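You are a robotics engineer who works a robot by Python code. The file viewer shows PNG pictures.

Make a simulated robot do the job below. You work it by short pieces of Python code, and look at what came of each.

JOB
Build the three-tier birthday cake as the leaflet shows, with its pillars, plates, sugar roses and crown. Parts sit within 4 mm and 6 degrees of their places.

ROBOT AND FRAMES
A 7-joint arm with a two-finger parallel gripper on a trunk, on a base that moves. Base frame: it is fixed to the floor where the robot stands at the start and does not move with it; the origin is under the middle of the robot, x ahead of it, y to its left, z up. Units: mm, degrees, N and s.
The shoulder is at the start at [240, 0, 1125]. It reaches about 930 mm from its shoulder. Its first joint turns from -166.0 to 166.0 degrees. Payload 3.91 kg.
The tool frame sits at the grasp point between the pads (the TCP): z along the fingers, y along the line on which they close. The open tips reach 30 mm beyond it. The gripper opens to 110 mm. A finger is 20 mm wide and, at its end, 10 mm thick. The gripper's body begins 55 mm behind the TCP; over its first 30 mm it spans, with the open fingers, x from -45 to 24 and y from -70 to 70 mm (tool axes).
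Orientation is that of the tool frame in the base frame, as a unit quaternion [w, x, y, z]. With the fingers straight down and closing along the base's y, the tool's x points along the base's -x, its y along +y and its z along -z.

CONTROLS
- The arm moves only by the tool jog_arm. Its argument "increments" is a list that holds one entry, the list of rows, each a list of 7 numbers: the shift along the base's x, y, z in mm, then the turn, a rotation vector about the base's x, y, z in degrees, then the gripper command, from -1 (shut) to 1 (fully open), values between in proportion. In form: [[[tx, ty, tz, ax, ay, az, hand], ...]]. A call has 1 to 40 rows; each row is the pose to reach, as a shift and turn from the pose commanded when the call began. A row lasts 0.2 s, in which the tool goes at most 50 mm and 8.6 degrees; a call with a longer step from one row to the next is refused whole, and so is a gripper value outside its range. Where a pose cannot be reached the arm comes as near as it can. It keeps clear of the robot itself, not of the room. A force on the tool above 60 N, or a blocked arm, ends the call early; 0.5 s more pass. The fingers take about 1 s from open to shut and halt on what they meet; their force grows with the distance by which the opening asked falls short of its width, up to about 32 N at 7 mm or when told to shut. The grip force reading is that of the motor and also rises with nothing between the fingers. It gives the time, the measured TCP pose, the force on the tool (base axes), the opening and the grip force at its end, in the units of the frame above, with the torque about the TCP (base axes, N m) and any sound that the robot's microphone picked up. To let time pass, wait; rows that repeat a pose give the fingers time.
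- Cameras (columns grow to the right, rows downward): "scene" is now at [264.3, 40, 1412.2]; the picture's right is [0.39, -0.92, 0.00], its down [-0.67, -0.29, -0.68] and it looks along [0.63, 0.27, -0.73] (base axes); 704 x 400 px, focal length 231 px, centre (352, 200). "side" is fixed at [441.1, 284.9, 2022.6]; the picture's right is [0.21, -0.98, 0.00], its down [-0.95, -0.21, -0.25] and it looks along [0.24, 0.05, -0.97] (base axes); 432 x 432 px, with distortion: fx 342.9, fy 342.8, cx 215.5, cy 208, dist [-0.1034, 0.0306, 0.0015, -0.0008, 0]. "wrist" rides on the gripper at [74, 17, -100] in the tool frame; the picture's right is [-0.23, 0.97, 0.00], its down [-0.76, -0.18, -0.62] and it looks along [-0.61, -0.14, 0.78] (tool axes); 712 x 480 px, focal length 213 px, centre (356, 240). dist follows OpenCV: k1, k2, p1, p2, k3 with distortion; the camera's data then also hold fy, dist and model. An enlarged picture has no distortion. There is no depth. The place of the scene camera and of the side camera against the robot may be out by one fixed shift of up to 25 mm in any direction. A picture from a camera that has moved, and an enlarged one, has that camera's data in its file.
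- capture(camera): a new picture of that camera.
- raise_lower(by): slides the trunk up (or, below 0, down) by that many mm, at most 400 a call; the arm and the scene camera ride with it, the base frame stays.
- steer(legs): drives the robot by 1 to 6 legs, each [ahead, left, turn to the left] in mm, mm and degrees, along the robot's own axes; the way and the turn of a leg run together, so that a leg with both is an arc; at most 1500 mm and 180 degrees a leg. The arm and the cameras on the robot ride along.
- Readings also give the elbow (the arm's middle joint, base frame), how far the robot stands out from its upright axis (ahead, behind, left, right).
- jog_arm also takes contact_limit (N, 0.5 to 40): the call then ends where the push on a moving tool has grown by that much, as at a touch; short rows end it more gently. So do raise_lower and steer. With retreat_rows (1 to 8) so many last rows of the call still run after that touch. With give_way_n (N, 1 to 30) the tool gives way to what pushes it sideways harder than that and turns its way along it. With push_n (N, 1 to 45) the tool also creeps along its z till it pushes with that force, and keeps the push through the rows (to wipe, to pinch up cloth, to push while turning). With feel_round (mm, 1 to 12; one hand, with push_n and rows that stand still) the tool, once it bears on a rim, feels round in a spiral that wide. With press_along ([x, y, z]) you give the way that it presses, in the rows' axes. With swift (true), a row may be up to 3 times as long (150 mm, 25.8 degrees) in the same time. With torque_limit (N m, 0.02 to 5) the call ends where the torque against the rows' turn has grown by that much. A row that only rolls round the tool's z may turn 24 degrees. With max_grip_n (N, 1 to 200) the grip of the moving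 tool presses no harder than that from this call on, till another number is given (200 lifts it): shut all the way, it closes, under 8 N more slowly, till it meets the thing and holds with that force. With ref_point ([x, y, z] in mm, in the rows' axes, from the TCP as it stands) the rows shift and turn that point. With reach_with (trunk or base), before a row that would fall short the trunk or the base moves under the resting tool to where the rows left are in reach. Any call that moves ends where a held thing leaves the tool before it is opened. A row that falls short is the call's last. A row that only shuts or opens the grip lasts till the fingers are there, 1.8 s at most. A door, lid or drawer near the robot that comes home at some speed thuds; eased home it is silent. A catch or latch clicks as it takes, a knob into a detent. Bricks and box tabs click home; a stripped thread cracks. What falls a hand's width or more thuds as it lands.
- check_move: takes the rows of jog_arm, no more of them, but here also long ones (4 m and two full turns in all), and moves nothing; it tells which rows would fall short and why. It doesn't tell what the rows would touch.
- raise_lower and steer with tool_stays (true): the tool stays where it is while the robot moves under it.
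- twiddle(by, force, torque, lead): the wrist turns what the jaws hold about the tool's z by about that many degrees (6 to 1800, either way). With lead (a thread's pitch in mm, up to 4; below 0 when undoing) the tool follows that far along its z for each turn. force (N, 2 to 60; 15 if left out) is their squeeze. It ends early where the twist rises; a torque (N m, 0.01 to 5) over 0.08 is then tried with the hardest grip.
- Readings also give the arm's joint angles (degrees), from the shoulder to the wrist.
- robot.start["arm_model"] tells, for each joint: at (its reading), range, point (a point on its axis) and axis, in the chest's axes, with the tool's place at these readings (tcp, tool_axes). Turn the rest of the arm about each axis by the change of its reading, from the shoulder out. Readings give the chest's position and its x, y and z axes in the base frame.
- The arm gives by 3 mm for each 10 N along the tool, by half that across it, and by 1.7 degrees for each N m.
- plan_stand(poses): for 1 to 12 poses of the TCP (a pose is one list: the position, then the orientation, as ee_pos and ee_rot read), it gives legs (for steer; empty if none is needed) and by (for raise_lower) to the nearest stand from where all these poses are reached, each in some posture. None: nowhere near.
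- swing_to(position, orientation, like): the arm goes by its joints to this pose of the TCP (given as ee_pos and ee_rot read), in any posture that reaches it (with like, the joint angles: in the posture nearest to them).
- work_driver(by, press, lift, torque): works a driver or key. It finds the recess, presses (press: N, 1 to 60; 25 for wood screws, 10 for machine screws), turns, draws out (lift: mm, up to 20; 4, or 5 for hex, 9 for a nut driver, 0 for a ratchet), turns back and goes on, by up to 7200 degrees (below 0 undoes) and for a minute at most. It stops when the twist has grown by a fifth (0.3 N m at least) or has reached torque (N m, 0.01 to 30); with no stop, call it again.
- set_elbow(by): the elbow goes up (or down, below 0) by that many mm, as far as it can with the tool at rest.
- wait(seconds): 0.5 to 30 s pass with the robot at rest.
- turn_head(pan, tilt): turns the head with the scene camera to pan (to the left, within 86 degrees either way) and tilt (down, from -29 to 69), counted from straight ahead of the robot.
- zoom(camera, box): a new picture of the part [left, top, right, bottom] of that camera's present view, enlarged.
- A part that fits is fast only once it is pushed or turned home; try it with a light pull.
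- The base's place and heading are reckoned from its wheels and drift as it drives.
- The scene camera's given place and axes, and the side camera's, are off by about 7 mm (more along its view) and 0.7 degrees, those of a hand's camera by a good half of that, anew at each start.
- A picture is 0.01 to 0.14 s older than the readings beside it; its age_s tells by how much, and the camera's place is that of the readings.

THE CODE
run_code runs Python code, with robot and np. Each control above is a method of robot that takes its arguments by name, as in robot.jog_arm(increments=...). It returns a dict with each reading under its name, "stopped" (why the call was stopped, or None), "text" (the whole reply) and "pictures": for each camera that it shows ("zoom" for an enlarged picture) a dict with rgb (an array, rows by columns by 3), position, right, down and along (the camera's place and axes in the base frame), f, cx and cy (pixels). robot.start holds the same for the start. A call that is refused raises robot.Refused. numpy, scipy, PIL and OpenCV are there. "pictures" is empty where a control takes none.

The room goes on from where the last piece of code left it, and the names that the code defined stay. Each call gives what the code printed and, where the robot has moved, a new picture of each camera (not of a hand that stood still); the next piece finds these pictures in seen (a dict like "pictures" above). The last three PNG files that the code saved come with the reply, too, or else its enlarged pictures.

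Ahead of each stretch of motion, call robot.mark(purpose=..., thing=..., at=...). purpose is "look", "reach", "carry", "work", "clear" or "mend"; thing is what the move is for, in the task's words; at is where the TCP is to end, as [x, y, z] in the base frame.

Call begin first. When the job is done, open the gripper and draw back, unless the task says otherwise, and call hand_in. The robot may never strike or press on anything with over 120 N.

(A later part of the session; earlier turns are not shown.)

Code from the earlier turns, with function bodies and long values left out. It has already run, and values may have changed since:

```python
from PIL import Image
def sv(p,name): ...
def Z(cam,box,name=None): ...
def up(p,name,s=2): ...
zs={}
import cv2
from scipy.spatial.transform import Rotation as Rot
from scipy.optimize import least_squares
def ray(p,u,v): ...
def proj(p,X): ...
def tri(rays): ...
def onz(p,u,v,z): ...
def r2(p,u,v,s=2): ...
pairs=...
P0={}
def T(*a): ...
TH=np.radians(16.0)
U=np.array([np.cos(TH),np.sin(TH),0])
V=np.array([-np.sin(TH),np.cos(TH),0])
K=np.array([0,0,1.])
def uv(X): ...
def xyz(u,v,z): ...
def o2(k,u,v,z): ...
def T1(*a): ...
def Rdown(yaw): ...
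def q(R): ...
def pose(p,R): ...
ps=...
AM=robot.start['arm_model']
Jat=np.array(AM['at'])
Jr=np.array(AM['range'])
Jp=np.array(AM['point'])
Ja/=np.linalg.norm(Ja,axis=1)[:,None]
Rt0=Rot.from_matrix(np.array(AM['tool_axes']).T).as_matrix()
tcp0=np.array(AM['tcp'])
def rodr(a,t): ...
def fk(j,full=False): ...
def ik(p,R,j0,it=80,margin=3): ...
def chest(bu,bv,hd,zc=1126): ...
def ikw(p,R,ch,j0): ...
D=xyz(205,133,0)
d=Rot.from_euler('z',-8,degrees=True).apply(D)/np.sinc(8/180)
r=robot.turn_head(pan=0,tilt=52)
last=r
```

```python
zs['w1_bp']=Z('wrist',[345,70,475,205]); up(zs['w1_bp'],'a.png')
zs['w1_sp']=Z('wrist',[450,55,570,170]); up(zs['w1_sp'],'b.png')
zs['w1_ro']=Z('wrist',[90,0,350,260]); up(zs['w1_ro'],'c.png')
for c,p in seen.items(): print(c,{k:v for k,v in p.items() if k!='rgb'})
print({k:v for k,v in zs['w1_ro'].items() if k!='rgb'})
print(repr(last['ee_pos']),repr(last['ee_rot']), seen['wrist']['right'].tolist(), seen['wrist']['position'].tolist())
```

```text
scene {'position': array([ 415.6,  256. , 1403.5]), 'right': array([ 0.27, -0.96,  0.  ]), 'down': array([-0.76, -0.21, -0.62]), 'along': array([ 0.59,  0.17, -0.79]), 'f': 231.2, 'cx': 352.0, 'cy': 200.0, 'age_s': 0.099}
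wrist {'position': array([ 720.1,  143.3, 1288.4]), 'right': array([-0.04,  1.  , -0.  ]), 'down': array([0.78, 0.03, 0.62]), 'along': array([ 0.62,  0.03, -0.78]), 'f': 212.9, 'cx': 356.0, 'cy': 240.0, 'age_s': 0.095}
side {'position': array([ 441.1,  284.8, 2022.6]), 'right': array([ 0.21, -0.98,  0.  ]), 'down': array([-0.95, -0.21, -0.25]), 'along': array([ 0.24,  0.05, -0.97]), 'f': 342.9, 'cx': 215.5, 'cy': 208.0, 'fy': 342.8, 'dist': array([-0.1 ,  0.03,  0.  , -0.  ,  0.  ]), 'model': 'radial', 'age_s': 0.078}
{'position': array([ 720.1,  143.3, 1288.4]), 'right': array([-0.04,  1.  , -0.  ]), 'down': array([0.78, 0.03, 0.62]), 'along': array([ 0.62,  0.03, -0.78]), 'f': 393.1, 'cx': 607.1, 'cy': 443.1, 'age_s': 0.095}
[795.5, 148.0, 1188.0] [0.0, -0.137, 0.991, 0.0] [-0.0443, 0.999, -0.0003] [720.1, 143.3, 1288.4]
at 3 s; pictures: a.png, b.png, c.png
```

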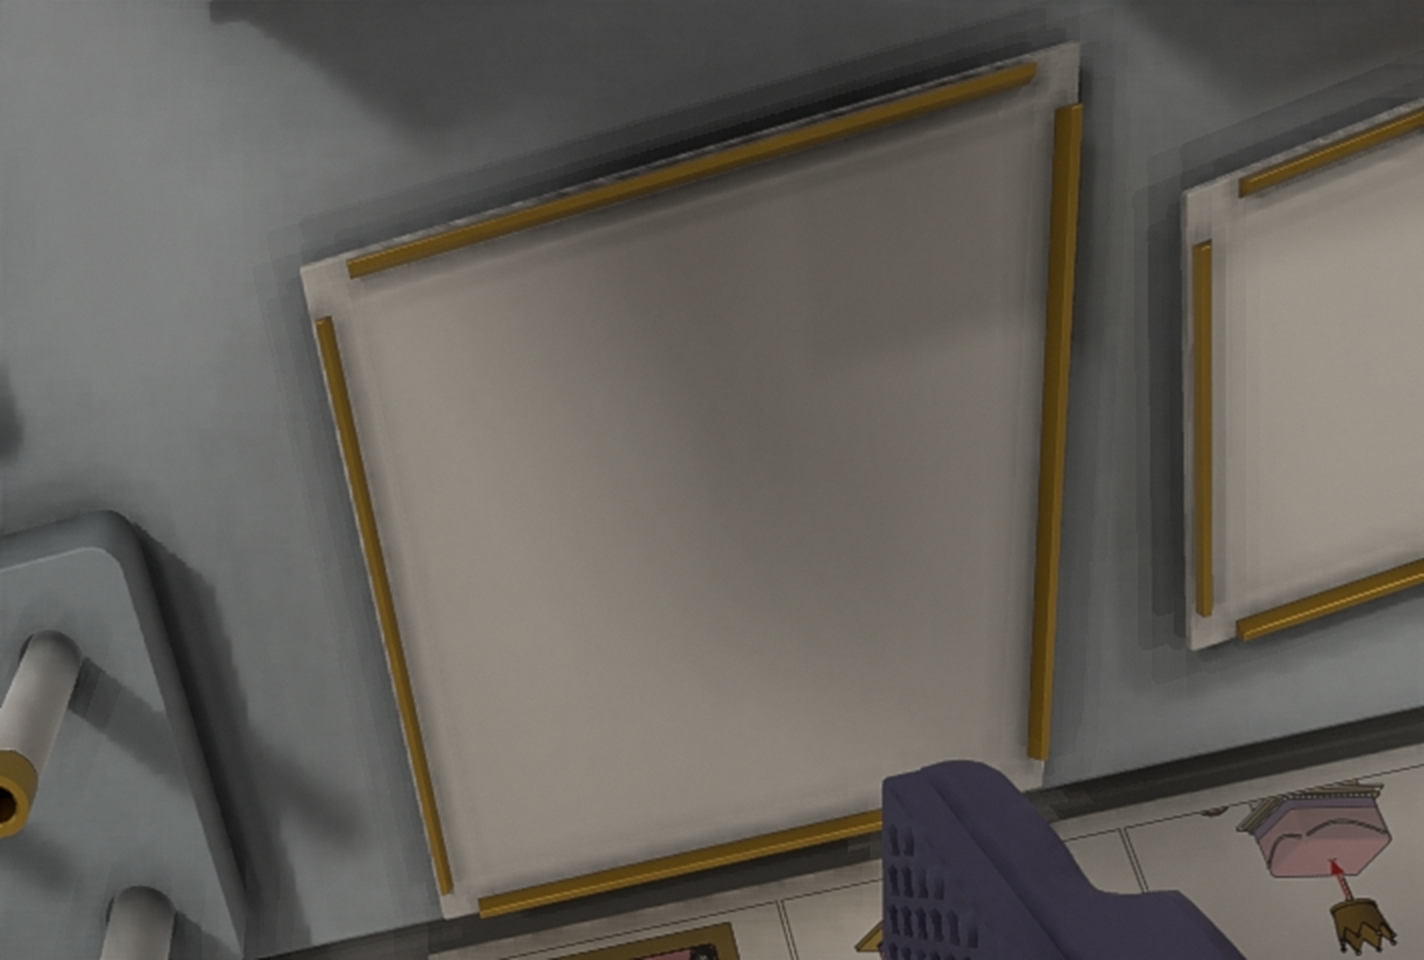

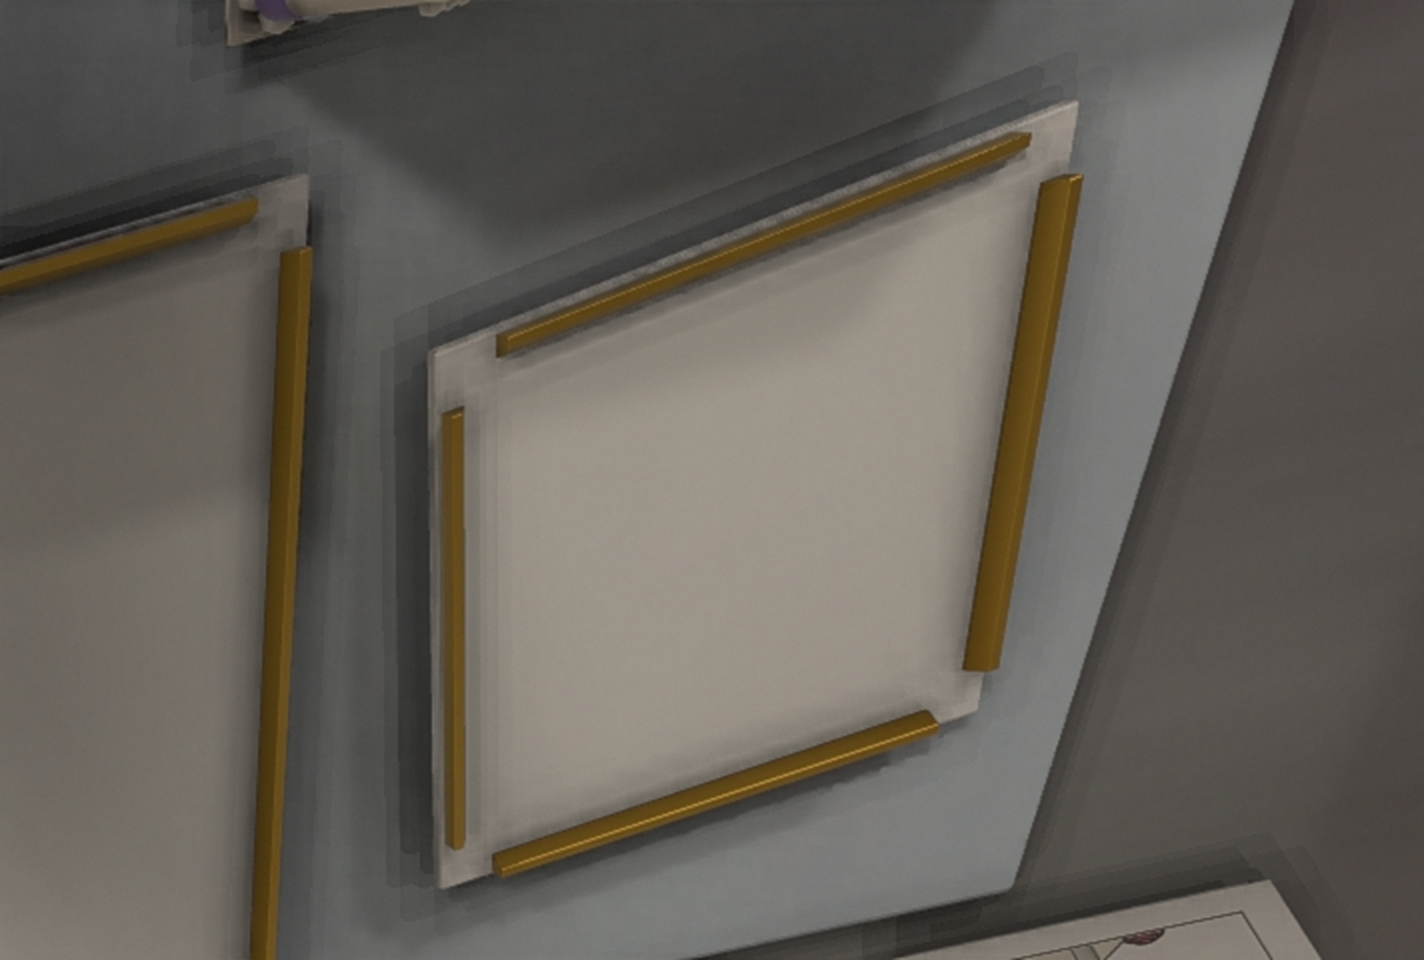

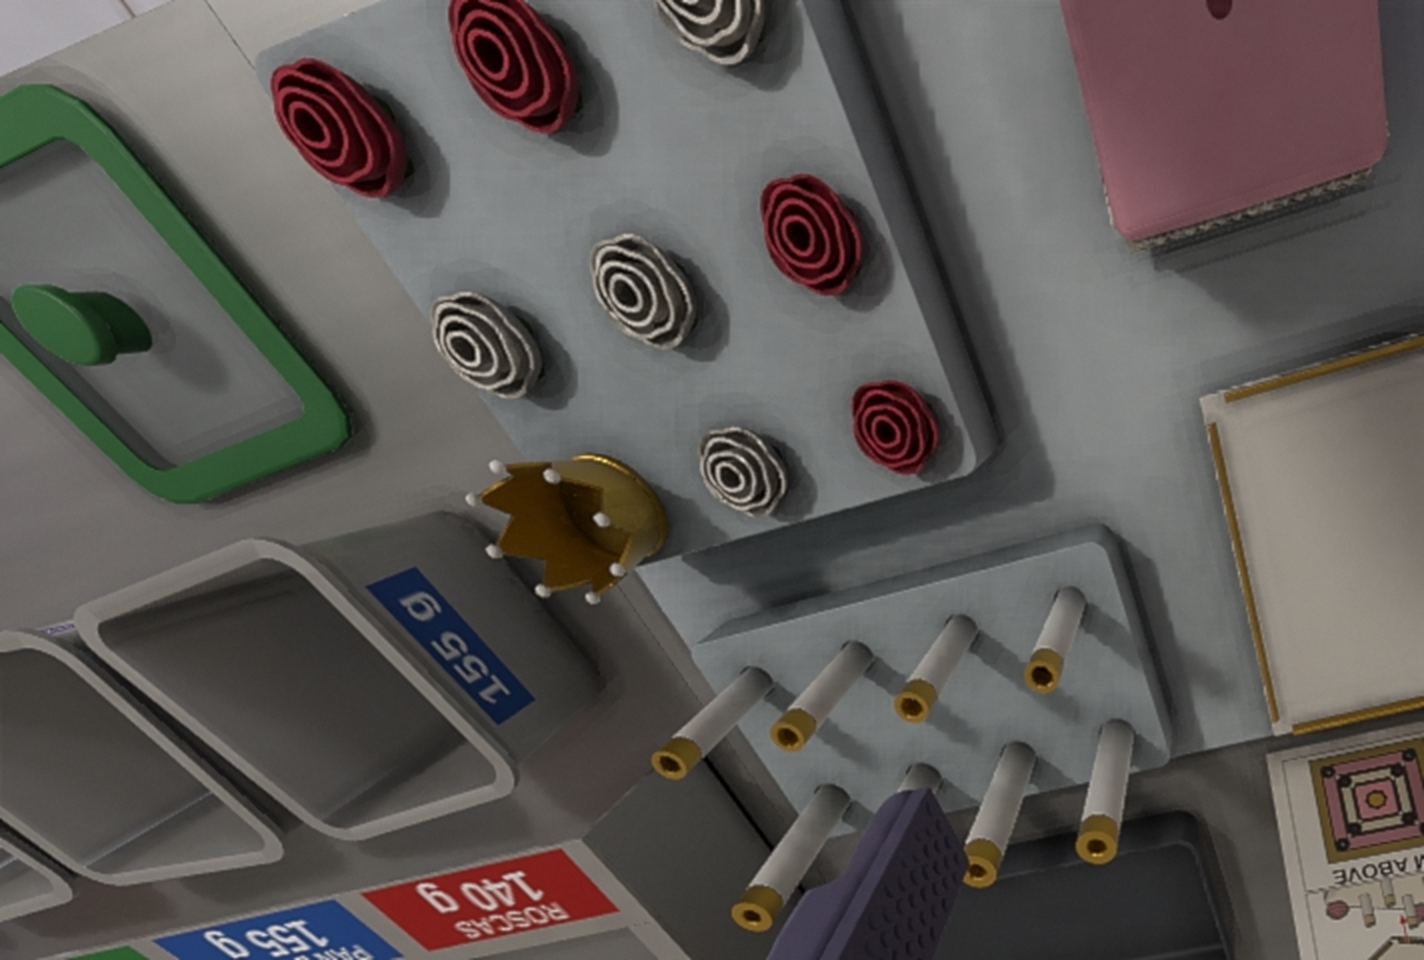

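```python
from scipy import ndimage as ndi
from PIL import ImageDraw
def Rq(w): return Rot.from_quat([w[1],w[2],w[3],w[0]])
def campose(p): return np.array(p['position'],float),np.array([p['right'],p['down'],p['along']],float).T
def pix_native(p,X):
    d=np.array(X,float)-p['position']; x,y=d@p['right']/(d@p['along']),d@p['down']/(d@p['along'])
    if 'dist' in p:
        k1,k2,p1,p2,k3=p['dist']; r2_=x*x+y*y; s=1+k1*r2_+k2*r2_**2
        x,y=x*s+2*p1*x*y+p2*(r2_+2*x*x),y*s+p1*(r2_+2*y*y)+2*p2*x*y
    return p['cx']+p['f']*x,p['cy']+p['f']*y
SZ={'scene':(704,400),'side':(432,432),'wrist':(712,480)}
def zat(cam,u,v,mag=6):
    W,H=SZ[cam]; w,h=W/mag/2,H/mag/2
    u=min(max(u,w),W-w); v=min(max(v,h),H-h)
    return robot.zoom(camera=cam,box=[float(u-w),float(v-h),float(u+w),float(v+h)])['pictures']['zoom']
def circfit(xy):
    A=np.c_[2*xy,np.ones(len(xy))]; s=np.linalg.lstsq(A,(xy**2).sum(1),rcond=None)[0]; c=s[:2]; r=np.sqrt(s[2]+c@c)
    return c,r,np.std(np.linalg.norm(xy-c,axis=1)-r)
def rectify(p,X,half,res):
    g=np.arange(-half,half+1e-6,res); gx,gy=np.meshgrid(g,g)
    Pw=np.array(X,float)+(-gy)[...,None]*U+(-gx)[...,None]*V
    px=proj(p,Pw).astype(np.float32)-0.5
    return cv2.remap(p['rgb'],px[...,0],px[...,1],cv2.INTER_CUBIC),Pw
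def find_hole(p,X,r,search=8,th=0.84):
    res=0.2; half=r+search+3
    im,Pw=rectify(p,X,half,res); g=cv2.GaussianBlur(im.astype(np.float32).mean(2),(0,0),1.0)
    bg=np.percentile(g,70); m=ndi.binary_fill_holes(ndi.binary_opening(g<th*bg,iterations=2))
    lab,n=ndi.label(m); best=None
    for i in range(1,n+1):
        a=(lab==i).sum()*res*res; rr=np.sqrt(a/np.pi)
        if not 0.6*r<rr<1.5*r: continue
        cs=cv2.findContours((lab==i).astype(np.uint8),cv2.RETR_EXTERNAL,cv2.CHAIN_APPROX_NONE)[0][0][:,0,:].astype(float)
        c,rad,sd=circfit(cs)
        if best is None or sd<best[2]: best=(c,rad,sd)
    if best is None: return None,None,None,im
    c,rad,sd=best; im=im.copy(); cv2.circle(im,(int(round(c[0])),int(round(c[1]))),int(round(rad)),(0,255,0),1)
    Xh=np.array(X,float)-(c[1]*res-half)*U-(c[0]*res-half)*V
    return Xh,rad*res,sd*res,im
def sheet(ims,name,cell=170,cols=8):
    rows=(len(ims)+cols-1)//cols; S=Image.new('RGB',(cell*min(cols,len(ims)),cell*rows))
    for i,(t,im) in enumerate(ims):
        a=Image.fromarray(im).resize((cell,cell),Image.LANCZOS); ImageDraw.Draw(a).text((2,2),t,fill=(255,255,0)); S.paste(a,((i%cols)*cell,(i//cols)*cell))
    S.save(name)
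# observations: (view, point, normalised image xy); views: kind, nominal position, nominal rotation
VIEWS={};OBS=[]
def addview(name,kind,p): VIEWS[name]=(kind,)+campose(p)
def addobs(view,pt,p,u,v): OBS.append((view,pt,(u-p['cx'])/p['f'],(v-p['cy'])/p['f']))
def add2(view,pt,p,u,v,s=2): addobs(view,pt,p,(u+.5)/s,(v+.5)/s)
HR={k:(9.5 if k.startswith('B_p') else 8 if k.startswith('M_p') else 2.6) for k in P0 if k[:2] in('B_','M_') or k=='T_h'}; HR['T_h']=3.3
ims=[]
for cam,vw in [('side','D0'),('scene','S1')]:
    addview(vw,vw,seen[cam])
    for k,r in HR.items():
        p=zat(cam,*pix_native(seen[cam],P0[k]))
        Xh,rad,sd,im=find_hole(p,P0[k],r,search=8)
        ims.append((vw+k,im))
        if Xh is None: print(vw,k,'none'); continue
        print(vw,k,uv(Xh),round(rad,2),round(sd,2))
        if sd<0.3: addobs(vw,k,p,*proj(p,Xh))
sheet(ims,'a.png',cell=110,cols=9)
zs['s1_ro']=Z('scene',[425,145,605,305]); up(zs['s1_ro'],'b.png')
zs['s1_pl']=Z('scene',[295,172,445,242]); up(zs['s1_pl'],'c.png')
```

```text
D0 B_rFL [907.23 617.3  941.89] 2.87 0.06
D0 B_rFR [907.89 413.61 939.73] 2.9 0.06
D0 B_rNL [702.79 616.22 942.76] 2.89 0.07
D0 B_rNR [703.37 413.26 939.53] 2.9 0.06
D0 B_pFL [865.61 575.58 942.05] 9.78 0.07
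D0 B_pFR [866.12 454.85 940.53] 9.79 0.07
D0 B_pNL [744.36 575.3  941.88] 9.8 0.07
D0 B_pNR [744.48 454.43 940.26] 9.79 0.06
D0 M_rFL [758.62 233.62 937.25] 2.85 0.06
D0 M_rFR [758.82 101.94 935.67] 2.87 0.06
D0 M_rNL [627.07 233.66 936.14] 2.89 0.06
D0 M_rNR [627.35 101.8  933.7 ] 2.95 0.07
D0 M_pFL [727.28 202.26 936.48] 7.8 0.06
D0 M_pFR [727.31 133.39 935.8 ] 7.81 0.06
D0 M_pNL [658.41 202.2  936.14] 7.78 0.06
D0 M_pNR [658.73 133.45 934.7 ] 7.8 0.06
D0 T_h [693.6  -40.11 927.68] 3.97 0.07
S1 B_rFL [905.96 612.09 941.89] 2.83 0.08
S1 B_rFR [905.61 407.4  939.73] 2.85 0.07
S1 B_rNL [700.33 612.89 942.76] 2.82 0.06
S1 B_rNR [700.03 409.15 939.53] 2.84 0.06
S1 B_pFL [863.74 570.39 942.05] 9.78 0.08
S1 B_pFR [863.72 449.12 940.53] 9.8 0.07
S1 B_pNL [741.99 571.52 941.88] 9.79 0.07
S1 B_pNR [741.78 450.23 940.26] 9.81 0.06
S1 M_rFL [754.92 227.51 937.25] 2.82 0.06
S1 M_rFR [754.55  94.38 935.67] 2.81 0.06
S1 M_rNL [622.3  228.7  936.14] 2.86 0.06
S1 M_rNR [616.01  88.89 933.7 ] 1.5 0.29
S1 M_pFL [723.27 196.08 936.48] 7.8 0.07
S1 M_pFR [722.99 126.39 935.8 ] 7.82 0.06
S1 M_pNL [653.77 196.65 936.14] 7.81 0.07
S1 M_pNR [653.72 126.86 934.7 ] 7.85 0.06
S1 T_h [687.96 -49.53 927.68] 3.9 0.06
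at 3 s; pictures: a.png, b.png, c.png
```

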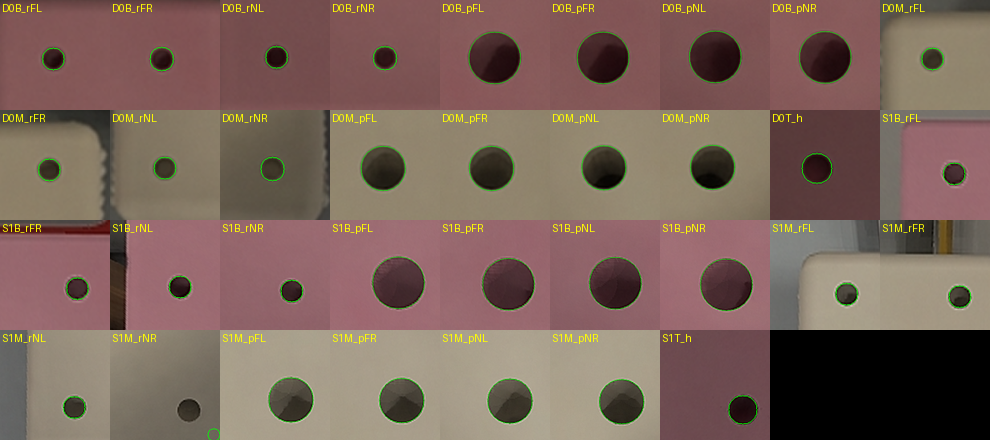

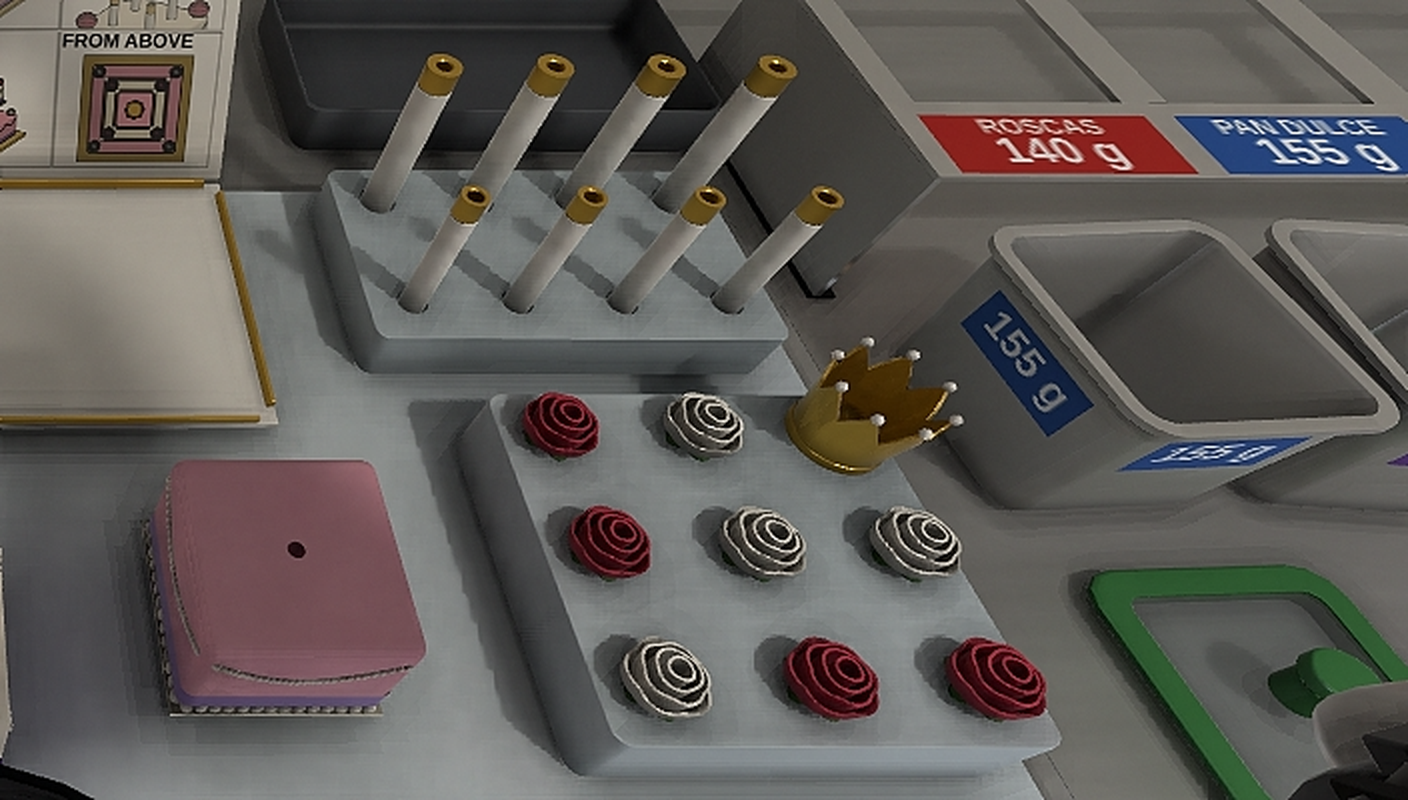

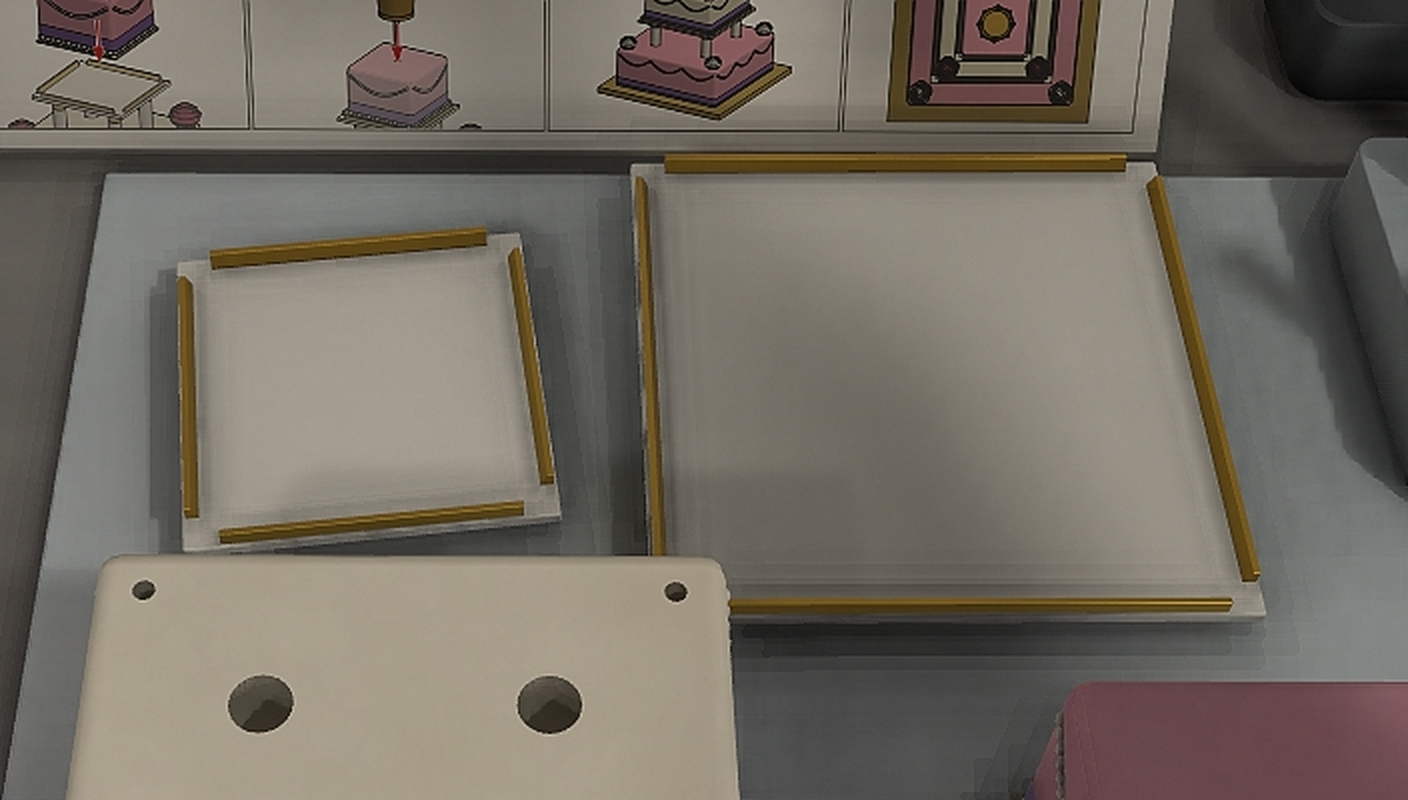

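```python
OBS[:]=[o for o in OBS if not(o[0]=='S1' and o[1]=='M_rNR')]
addview('S0','S0',robot.start['pictures']['scene'])
for k,r in HR.items():
    p=zs['s_base'] if k[0]=='B' else zs['s_mid']
    Xh,rad,sd,im=find_hole(p,P0[k],r,search=5)
    if Xh is not None and sd<0.2: addobs('S0',k,p,*proj(p,Xh))
for k,(g,a,b) in pairs.items():
    if k in HR: continue
    add2('S0',k,zs['s_'+g],*a); add2('D0',k,zs['d_'+g],*b)
for k,a in dict(L1=(445,64),L2=(556,64.5),L3=(667,65),L4=(779,65.5),S1=(476,195),S2=(593,195.5),S3=(710,196),S4=(827,196),r11=(571,412),r12=(716,411.5),r21=(622,530),r22=(777,530),r23=(932,530),r31=(681,668),r32=(848,668),r33=(1014,668)).items(): add2('S1',k,zs['s1_ro'],*a)
for k,a in dict(BP_FL=(631,164),BP_FR=(1155,163),BP_NR=(1265,612),SP_FL=(178,263),SP_FR=(520,233),SP_NR=(561,515),SP_NL=(183,547),tray_FL=(106,174)).items(): add2('S1',k,zs['s1_pl'],*a)
for k,a in dict(BP_NR=(713,383),BP_NL=(371,406),SP_NR=(315,346),SP_NL=(104,383)).items(): add2('D0',k,zs['d_mid'],*a)
addview('W1','W',seen['wrist'])
for k,a in dict(L1=(1096,846),L2=(977,869),L4=(751,915),S1=(1041,676),S2=(911,706),S3=(788,735),S4=(669,763),r11=(885,432),r12=(731,476),r21=(798,237),r22=(624,292),r23=(463,346),r32=(486,54),r33=(308,125)).items(): add2('W1',k,zs['w1_ro'],*a)
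for k,a in dict(BP_NR=(301,268),BP_NL=(1078,44),BP_FR=(445,918),BP_FL=(1042,787)).items(): add2('W1',k,zs['w1_bp'],*a)
for k,a in dict(SP_NR=(431,352),SP_NL=(1077,102),SP_FL=(976,711),SP_FR=(442,888),tray_FL=(1012,888)).items(): add2('W1',k,zs['w1_sp'],*a)
# start wrist view (other stand: gets its own small base offset)
addview('W0','W0',robot.start['pictures']['wrist'])
for k,a in dict(BP_FL=(880,668),BP_FR=(199,902),BP_NR=(197,457),BP_NL=(1040,97),SP_NR=(1133,177),SP_FR=(1072,521),T_h=(645,49)).items(): add2('W0',k,zs['w_m2'],*a)
for k,a in dict(r31=(498,565),r32=(321,653),r33=(167,730),r21=(523,697),r23=(215,836),r11=(545,803)).items(): add2('W0',k,zs['w_m1'],*a)
PT=dict(P0); CAL={}
def corrected(kind,c,R,cal=None):
    cal=CAL if cal is None else cal
    if kind in('W','W0'):
        x=cal.get('W',np.zeros(6)); c2=c+R@x[:3]; R2=R@Rot.from_rotvec(x[3:]/1000).as_matrix()
        if kind=='W0':
            b=cal.get('W0',np.zeros(6)); Rb=Rot.from_rotvec(b[3:]/1000).as_matrix(); c2=Rb@c2+b[:3]; R2=Rb@R2
        return c2,R2
    x=cal.get(kind,np.zeros(6)); return c+x[:3],R@Rot.from_rotvec(x[3:]/1000).as_matrix()
LEVEL=[['B_rFL','B_rFR','B_rNL','B_rNR','B_pFL','B_pFR','B_pNL','B_pNR'],['M_rFL','M_rFR','M_rNL','M_rNR','M_pFL','M_pFR','M_pNL','M_pNR'],['L1','L2','L3','L4'],['S1','S2','S3','S4'],['r11','r12','r21','r22','r23','r31','r32','r33'],['BP_FL','BP_FR','BP_NL','BP_NR'],['SP_FL','SP_FR','SP_NL','SP_NR']]
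EXTRA=[]
def bundle(show=True):
    cnt={}
    for o in OBS: cnt.setdefault(o[1],set()).add(o[0])
    pts=[k for k in cnt if len(cnt[k])>=2]; obs=[o for o in OBS if o[1] in pts]
    for k in pts:
        if k not in PT:
            rs=[]
            for o in obs:
                if o[1]==k:
                    c,R=corrected(*VIEWS[o[0]]); d=R@[o[2],o[3],1]; rs.append((c,d/np.linalg.norm(d)))
            PT[k]=tri(rs)[0]
    vs=sorted({o[0] for o in obs}); kinds=sorted({VIEWS[v][0] for v in vs}); wv=[v for v in vs if VIEWS[v][0]=='W']
    x0=np.concatenate([CAL.get(k,np.zeros(6)) for k in kinds]+[np.zeros(6) for v in wv]+[PT[k] for k in pts])
    nk,nw=len(kinds),len(wv); ip=np.array([pts.index(o[1]) for o in obs]); iv=np.array([vs.index(o[0]) for o in obs]); xy=np.array([o[2:4] for o in obs])
    def f(x,raw=False):
        cal={k:x[6*i:6*i+6] for i,k in enumerate(kinds)}; w=x[6*nk:6*(nk+nw)].reshape(-1,6); X=x[6*(nk+nw):].reshape(-1,3)
        C=[];Rs=[]
        for v in vs:
            c,R=corrected(*VIEWS[v],cal=cal)
            if v in wv: d=w[wv.index(v)]; c=c+d[:3]; R=R@Rot.from_rotvec(d[3:]/1000).as_matrix()
            C.append(c);Rs.append(R)
        C=np.array(C);Rs=np.array(Rs); Y=np.einsum('nji,nj->ni',Rs[iv],X[ip]-C[iv]); e=(Y[:,:2]/Y[:,2:]-xy)*Y[:,2:]*(Y[:,2:]/np.linalg.norm(Y,axis=1)[:,None])
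        if raw: return e
        out=[e.ravel()/0.3,(w/[.25,.25,.25,.8,.8,.8]).ravel()]
        for k in kinds: out.append(cal[k]/{'W':[3,3,3,6,6,6],'W0':[5,5,.5,.5,.5,6]}.get(k,[20,20,20,12,12,12]))
        for g in LEVEL:
            z=np.array([X[pts.index(k),2] for k in g if k in pts])
            if len(z)>1: out.append((z-z.mean())/0.2)
        for fn in EXTRA: out.append(fn(cal,dict(zip(pts,X))))
        return np.concatenate(out)
    s=least_squares(f,x0,loss='soft_l1',f_scale=2,x_scale=1.0)
    for i,k in enumerate(kinds): CAL[k]=s.x[6*i:6*i+6]
    for k,X in zip(pts,s.x[6*(nk+nw):].reshape(-1,3)): PT[k]=X
    e=np.linalg.norm(f(s.x,True),axis=1); cov=np.linalg.inv(s.jac.T@s.jac); sd=np.sqrt(np.diag(cov))
    if show:
        for i,k in enumerate(kinds): print(k,CAL[k],'sd',sd[6*i:6*i+6])
        print('rms',np.sqrt((e**2).mean()),'worst',[(obs[i][0],obs[i][1],round(e[i],1)) for i in np.argsort(-e)[:5]])
        print('view shifts',{v:np.round(s.x[6*(nk+i):6*(nk+i)+6],1).tolist() for i,v in enumerate(wv)})
    return dict(zip(pts,sd[6*(nk+nw):].reshape(-1,3)))
sd=bundle()
for k in sd: print(k,uv(PT[k]),sd[k])
```

```text
D0 [  3.12  -6.58 -16.39  -8.16   4.85   1.45] sd [ 5.55  4.23 11.52  2.82  2.38  4.46]
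S0 [ 4.84  3.74  1.28  0.95  2.71 -4.81] sd [7.25 3.98 3.51 1.62 3.34 3.45]
S1 [ 2.53 -2.72  2.34 -2.13  0.7  -6.23] sd [5.25 3.55 3.42 1.92 3.05 3.69]
W [ 0.63 -0.64 -0.84 -3.88  2.15  3.88] sd [2.92 2.93 2.99 2.15 3.03 3.66]
W0 [ 6.94 11.26  0.06 -0.21  0.25 -2.61] sd [3.29 5.2  0.45 0.5  0.49 1.17]
rms 0.3739683903116402 worst [('W0', 'r11', np.float64(1.8)), ('S1', 'SP_NL', np.float64(1.1)), ('S0', 'SP_FL', np.float64(1.0)), ('S0', 'r21', np.float64(1.0)), ('W0', 'BP_FL', np.float64(0.9))]
view shifts {'W1': [-0.0, -0.0, -0.0, -0.6, 0.4, 0.2]}
B_rFL [885.2  587.22 962.13] [ 4.29 10.8   6.26]
B_rFR [884.75 391.03 962.11] [3.83 7.96 6.26]
B_rNL [689.13 587.89 962.17] [5.11 9.99 6.26]
B_rNR [688.7  391.66 962.14] [4.18 7.17 6.26]
B_pFL [845.3  547.5  962.14] [ 4.15 10.04  6.26]
B_pFR [845.11 430.99 962.12] [3.8  8.36 6.26]
B_pNL [728.84 547.91 962.15] [4.61 9.56 6.26]
B_pNR [728.48 431.23 962.17] [4.09 7.88 6.26]
M_rFL [740.88 218.58 962.18] [3.32 5.07 6.22]
M_rFR [740.53  92.26 962.2 ] [3.11 3.68 6.22]
M_rNL [614.67 218.97 962.19] [4.06 4.67 6.22]
M_rNR [614.34  92.53 962.19] [3.63 3.42 6.22]
M_pFL [710.68 188.53 962.19] [3.33 4.6  6.22]
M_pFR [710.48 122.45 962.2 ] [3.18 3.88 6.22]
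M_pNL [644.65 188.71 962.2 ] [3.7  4.4  6.22]
M_pNR [644.55 122.65 962.18] [3.49 3.72 6.22]
T_h [677.48 -43.76 956.61] [3.05 2.97 6.29]
board_NL [647.49 629.85 876.89] [ 5.72 10.47  7.53]
board_NR [647.22 348.7  877.88] [4.35 6.45 7.48]
board_FR [925.87 347.83 879.57] [4.05 7.56 7.44]
tray_FL [953.57 266.23 874.17] [4.29 6.57 7.49]
tray_NL [597.32 266.97 873.47] [4.45 5.22 7.53]
BP_FL [944.27  93.81 889.57] [4.46 4.42 7.25]
BP_FR [945.12 -75.08 889.48] [4.96 3.23 7.25]
SP_FR [915.13 130.22 889.01] [4.09 4.7  7.26]
SP_FL [902.87 235.85 888.91] [3.87 5.94 7.26]
L1 [ 914.65 -155.58 1011.78] [4.84 3.25 5.54]
L2 [ 914.49 -211.65 1011.75] [5.06 3.58 5.54]
L3 [ 914.62 -268.28 1011.73] [5.29 4.07 5.55]
L4 [ 914.15 -324.71 1011.75] [5.54 4.67 5.54]
S1 [ 841.82 -155.53  994.21] [4.03 3.25 5.77]
S2 [ 841.59 -211.64  994.22] [4.23 3.65 5.77]
S3 [ 841.51 -267.87  994.19] [4.45 4.2  5.77]
S4 [ 841.46 -324.25  994.21] [4.69 4.83 5.77]
r11 [ 753.4  -194.14  940.74] [3.45 3.66 6.5 ]
r12 [ 753.49 -262.39  940.67] [3.65 4.35 6.5 ]
r21 [ 693.61 -194.45  940.69] [3.16 3.8  6.5 ]
r22 [ 693.39 -262.36  940.77] [3.31 4.53 6.5 ]
r23 [ 693.55 -330.74  940.82] [3.51 5.36 6.5 ]
r31 [ 633.52 -194.5   940.7 ] [3.14 3.98 6.5 ]
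r32 [ 633.45 -262.77  940.73] [3.21 4.73 6.5 ]
r33 [ 633.41 -330.53  940.86] [3.33 5.58 6.5 ]
BP_NR [777.77 -75.57 889.5 ] [3.34 3.   7.24]
SP_NR [809.91 117.64 888.77] [3.32 4.15 7.26]
SP_NL [797.96 223.36 889.  ] [3.35 5.35 7.26]
BP_NL [777.1   92.67 889.4 ] [3.19 3.81 7.25]
at 3 s; pictures: none, as the robot has not moved
```

```python
from scipy.spatial.transform import Slerp
def extra_common(cal,X):
    out=[(cal['S1'][:3]-cal['D0'][:3])/7.0,(cal['S0'][:3]-cal['D0'][:3]-(cal['W0'][:3]))/8.0]
    return np.concatenate(out)
EXTRA[:]=[extra_common]
GR=[110.0]
def gv(w): return float(np.clip(w/55.0-1,-1,1))
def cur(): return np.array(last['ee_pos'],float),Rq(last['ee_rot'])
def Rpsi(psi): return Rdown(16+psi)
def rows_for(wps,R1=None,grip=None,v=230,acc=700,rnd=35,w=38,gspan=(0,1),rspan=(0,1),hold=0,p0=None,R0=None):
    if p0 is None: p0,R0=cur()
    R1=R0 if R1 is None else R1
    P=[p0]+[np.array(x,float) for x in wps]; pts=[P[0]]
    for i in range(1,len(P)-1):
        a,b,c=P[i-1],P[i],P[i+1]; la,lc=np.linalg.norm(b-a),np.linalg.norm(c-b)
        r_=rnd[i-1] if isinstance(rnd,(list,tuple)) else rnd
        ra,rc=min(r_,la*(0.5 if i>1 else 0.9)),min(r_,lc*(0.5 if i<len(P)-2 else 0.9))
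        s,e=b+(a-b)/la*ra,b+(c-b)/lc*rc
        for t in np.linspace(0,1,12): pts.append((1-t)**2*s+2*t*(1-t)*b+t*t*e)
    pts.append(P[-1]); pts=np.array(pts); S=np.r_[0,np.cumsum(np.linalg.norm(np.diff(pts,axis=0),axis=1))]; L=max(S[-1],1e-6)
    rv=(R1*R0.inv()).as_rotvec(); ang=np.degrees(np.linalg.norm(rv))
    vv=min(v,L*(rspan[1]-rspan[0])*w/max(ang,1e-6)) if L>1 else v
    ta=min(max(vv/acc,0.2),np.sqrt(L/acc)) if L>1 else 0.1; Tt=max(L/vv+ta,2*ta,ang/w/(rspan[1]-rspan[0])+ta); n=max(1,int(np.ceil(Tt/0.2))); Tt=n*0.2; ta=min(ta,Tt/2)
    def sf(t):
        vm=1/(Tt-ta)
        return vm*t*t/(2*ta) if t<ta else (1-vm*(Tt-t)**2/(2*ta) if t>Tt-ta else vm*(t-ta/2))
    g0=GR[0]; g1=g0 if grip is None else grip; rows=[]
    for i in range(1,n+1):
        s=sf(i*0.2); p=np.array([np.interp(s*S[-1],S,pts[:,k]) for k in range(3)])
        fr=np.clip((s-rspan[0])/(rspan[1]-rspan[0]),0,1); fg=np.clip((s-gspan[0])/(gspan[1]-gspan[0]),0,1)
        rows.append([float(x) for x in np.r_[p-p0,np.degrees(rv)*fr,gv(g0+(g1-g0)*fg)]])
    return rows+[rows[-1]]*hold,g1
def brief(r):
    p=np.array(r['ee_pos']); print('t',r['clock'],'uvz',uv(p),'F',r['wrist_force'],'T',r['wrist_torque'],'open',r['opening'],r['finger_force'],'j',r['joint angles'],'STOP:' ,r['stopped'])
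    ex=[l for l in r['text'].split('\n') if l.split(':')[0] not in('clock','ee_pos','ee_rot','wrist_force','wrist_torque','opening','finger_force','joint angles','elbow','trunk travel left (down, up)','robot x, y, heading','stands out','chest position','chest axes','head pan, tilt')]
    if ex: print('   ',ex)
def jog(rows,g1=None,**kw):
    global last
    last=robot.jog_arm(increments=[rows],**kw); GR[0]=(rows[-1][6]+1)*55; brief(last); return last
def go(wps,R1=None,grip=None,jk={},**kw):
    rows,g1=rows_for(wps,R1,grip,**kw); return jog(rows,**jk)
def chk(wps,R1=None,**kw):
    rows,g1=rows_for(wps,R1,None,**kw); print(len(rows),robot.check_move(increments=[rows])['text'])
def mark(purpose,thing,at): robot.mark(purpose=purpose,thing=thing,at=[float(x) for x in at])
tgt=xyz(642,-200,1040)
chk([tgt],Rpsi(-90))
mark('reach','white sugar rose',xyz(642,-200,935))
go([xyz(720,-150,1130),tgt],Rpsi(-90),56)
```

```text
13 would fall short: row 12 (row 12: the arm would meet the robot's body; short by 18.0 mm and 7.0 degrees; another posture of the arm reaches the last pose; with reach_with the robot looks for a place from which the rows are in reach)
t 7.9 uvz [ 640.49 -199.99 1041.4 ] F [0.6, -0.1, -0.6] T [-0.01, 0.01, 0.03] open 56.0 0.1 j [116.4, 86.0, -65.5, 122.3, -79.8, 113.0, -83.0] STOP: None
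    ["joints allow a turn about the tool's z of: [10.0, -90.0]"]
at 8 s; pictures: scene, wrist, side
```

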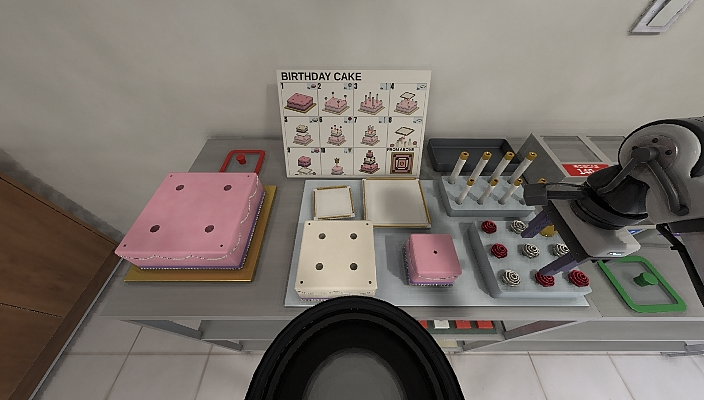

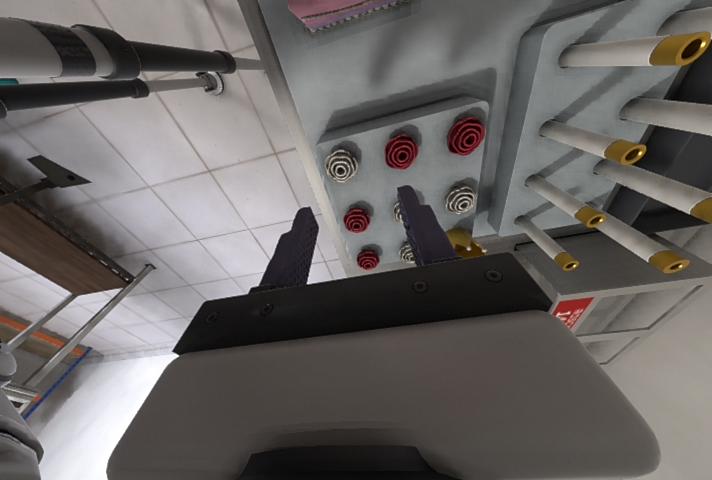

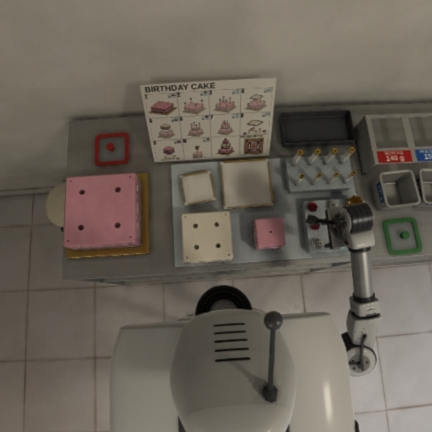

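```python
print(last['text'])
zs['w2_ro']=Z('wrist',[310,105,500,275]); up(zs['w2_ro'],'a.png')
zs['w2_pi']=Z('wrist',[500,20,712,290]); up(zs['w2_pi'],'b.png')
zs['s2_ro']=Z('scene',[470,180,620,300]); up(zs['s2_ro'],'c.png')
```

```text
clock: 7.9
ee_pos: [670.8, -15.7, 1041.4]
ee_rot: [-0.001, 0.603, 0.798, -0.001]
wrist_force: [0.6, -0.1, -0.6]
wrist_torque: [-0.01, 0.01, 0.03]
opening: 56.0
finger_force: 0.1
joint angles: [116.4, 86.0, -65.5, 122.3, -79.8, 113.0, -83.0]
elbow: [354.4, -110.4, 1100.4]
joints allow a turn about the tool's z of: [10.0, -90.0]
trunk travel left (down, up): [-640.0, 42.0]
robot x, y, heading: [160.6, 183.4, 15.7]
stands out: [496.0, 340.0, 340.0, 409.0]
chest position: [294.6, 221.9, 1111.5]
chest axes: [[0.9628, 0.2701, -0.0001], [-0.2701, 0.9628, 0.0], [0.0001, 0.0, 1.0]]
head pan, tilt: [0.0, 51.9]
at 8 s; pictures: a.png, b.png, c.png
```

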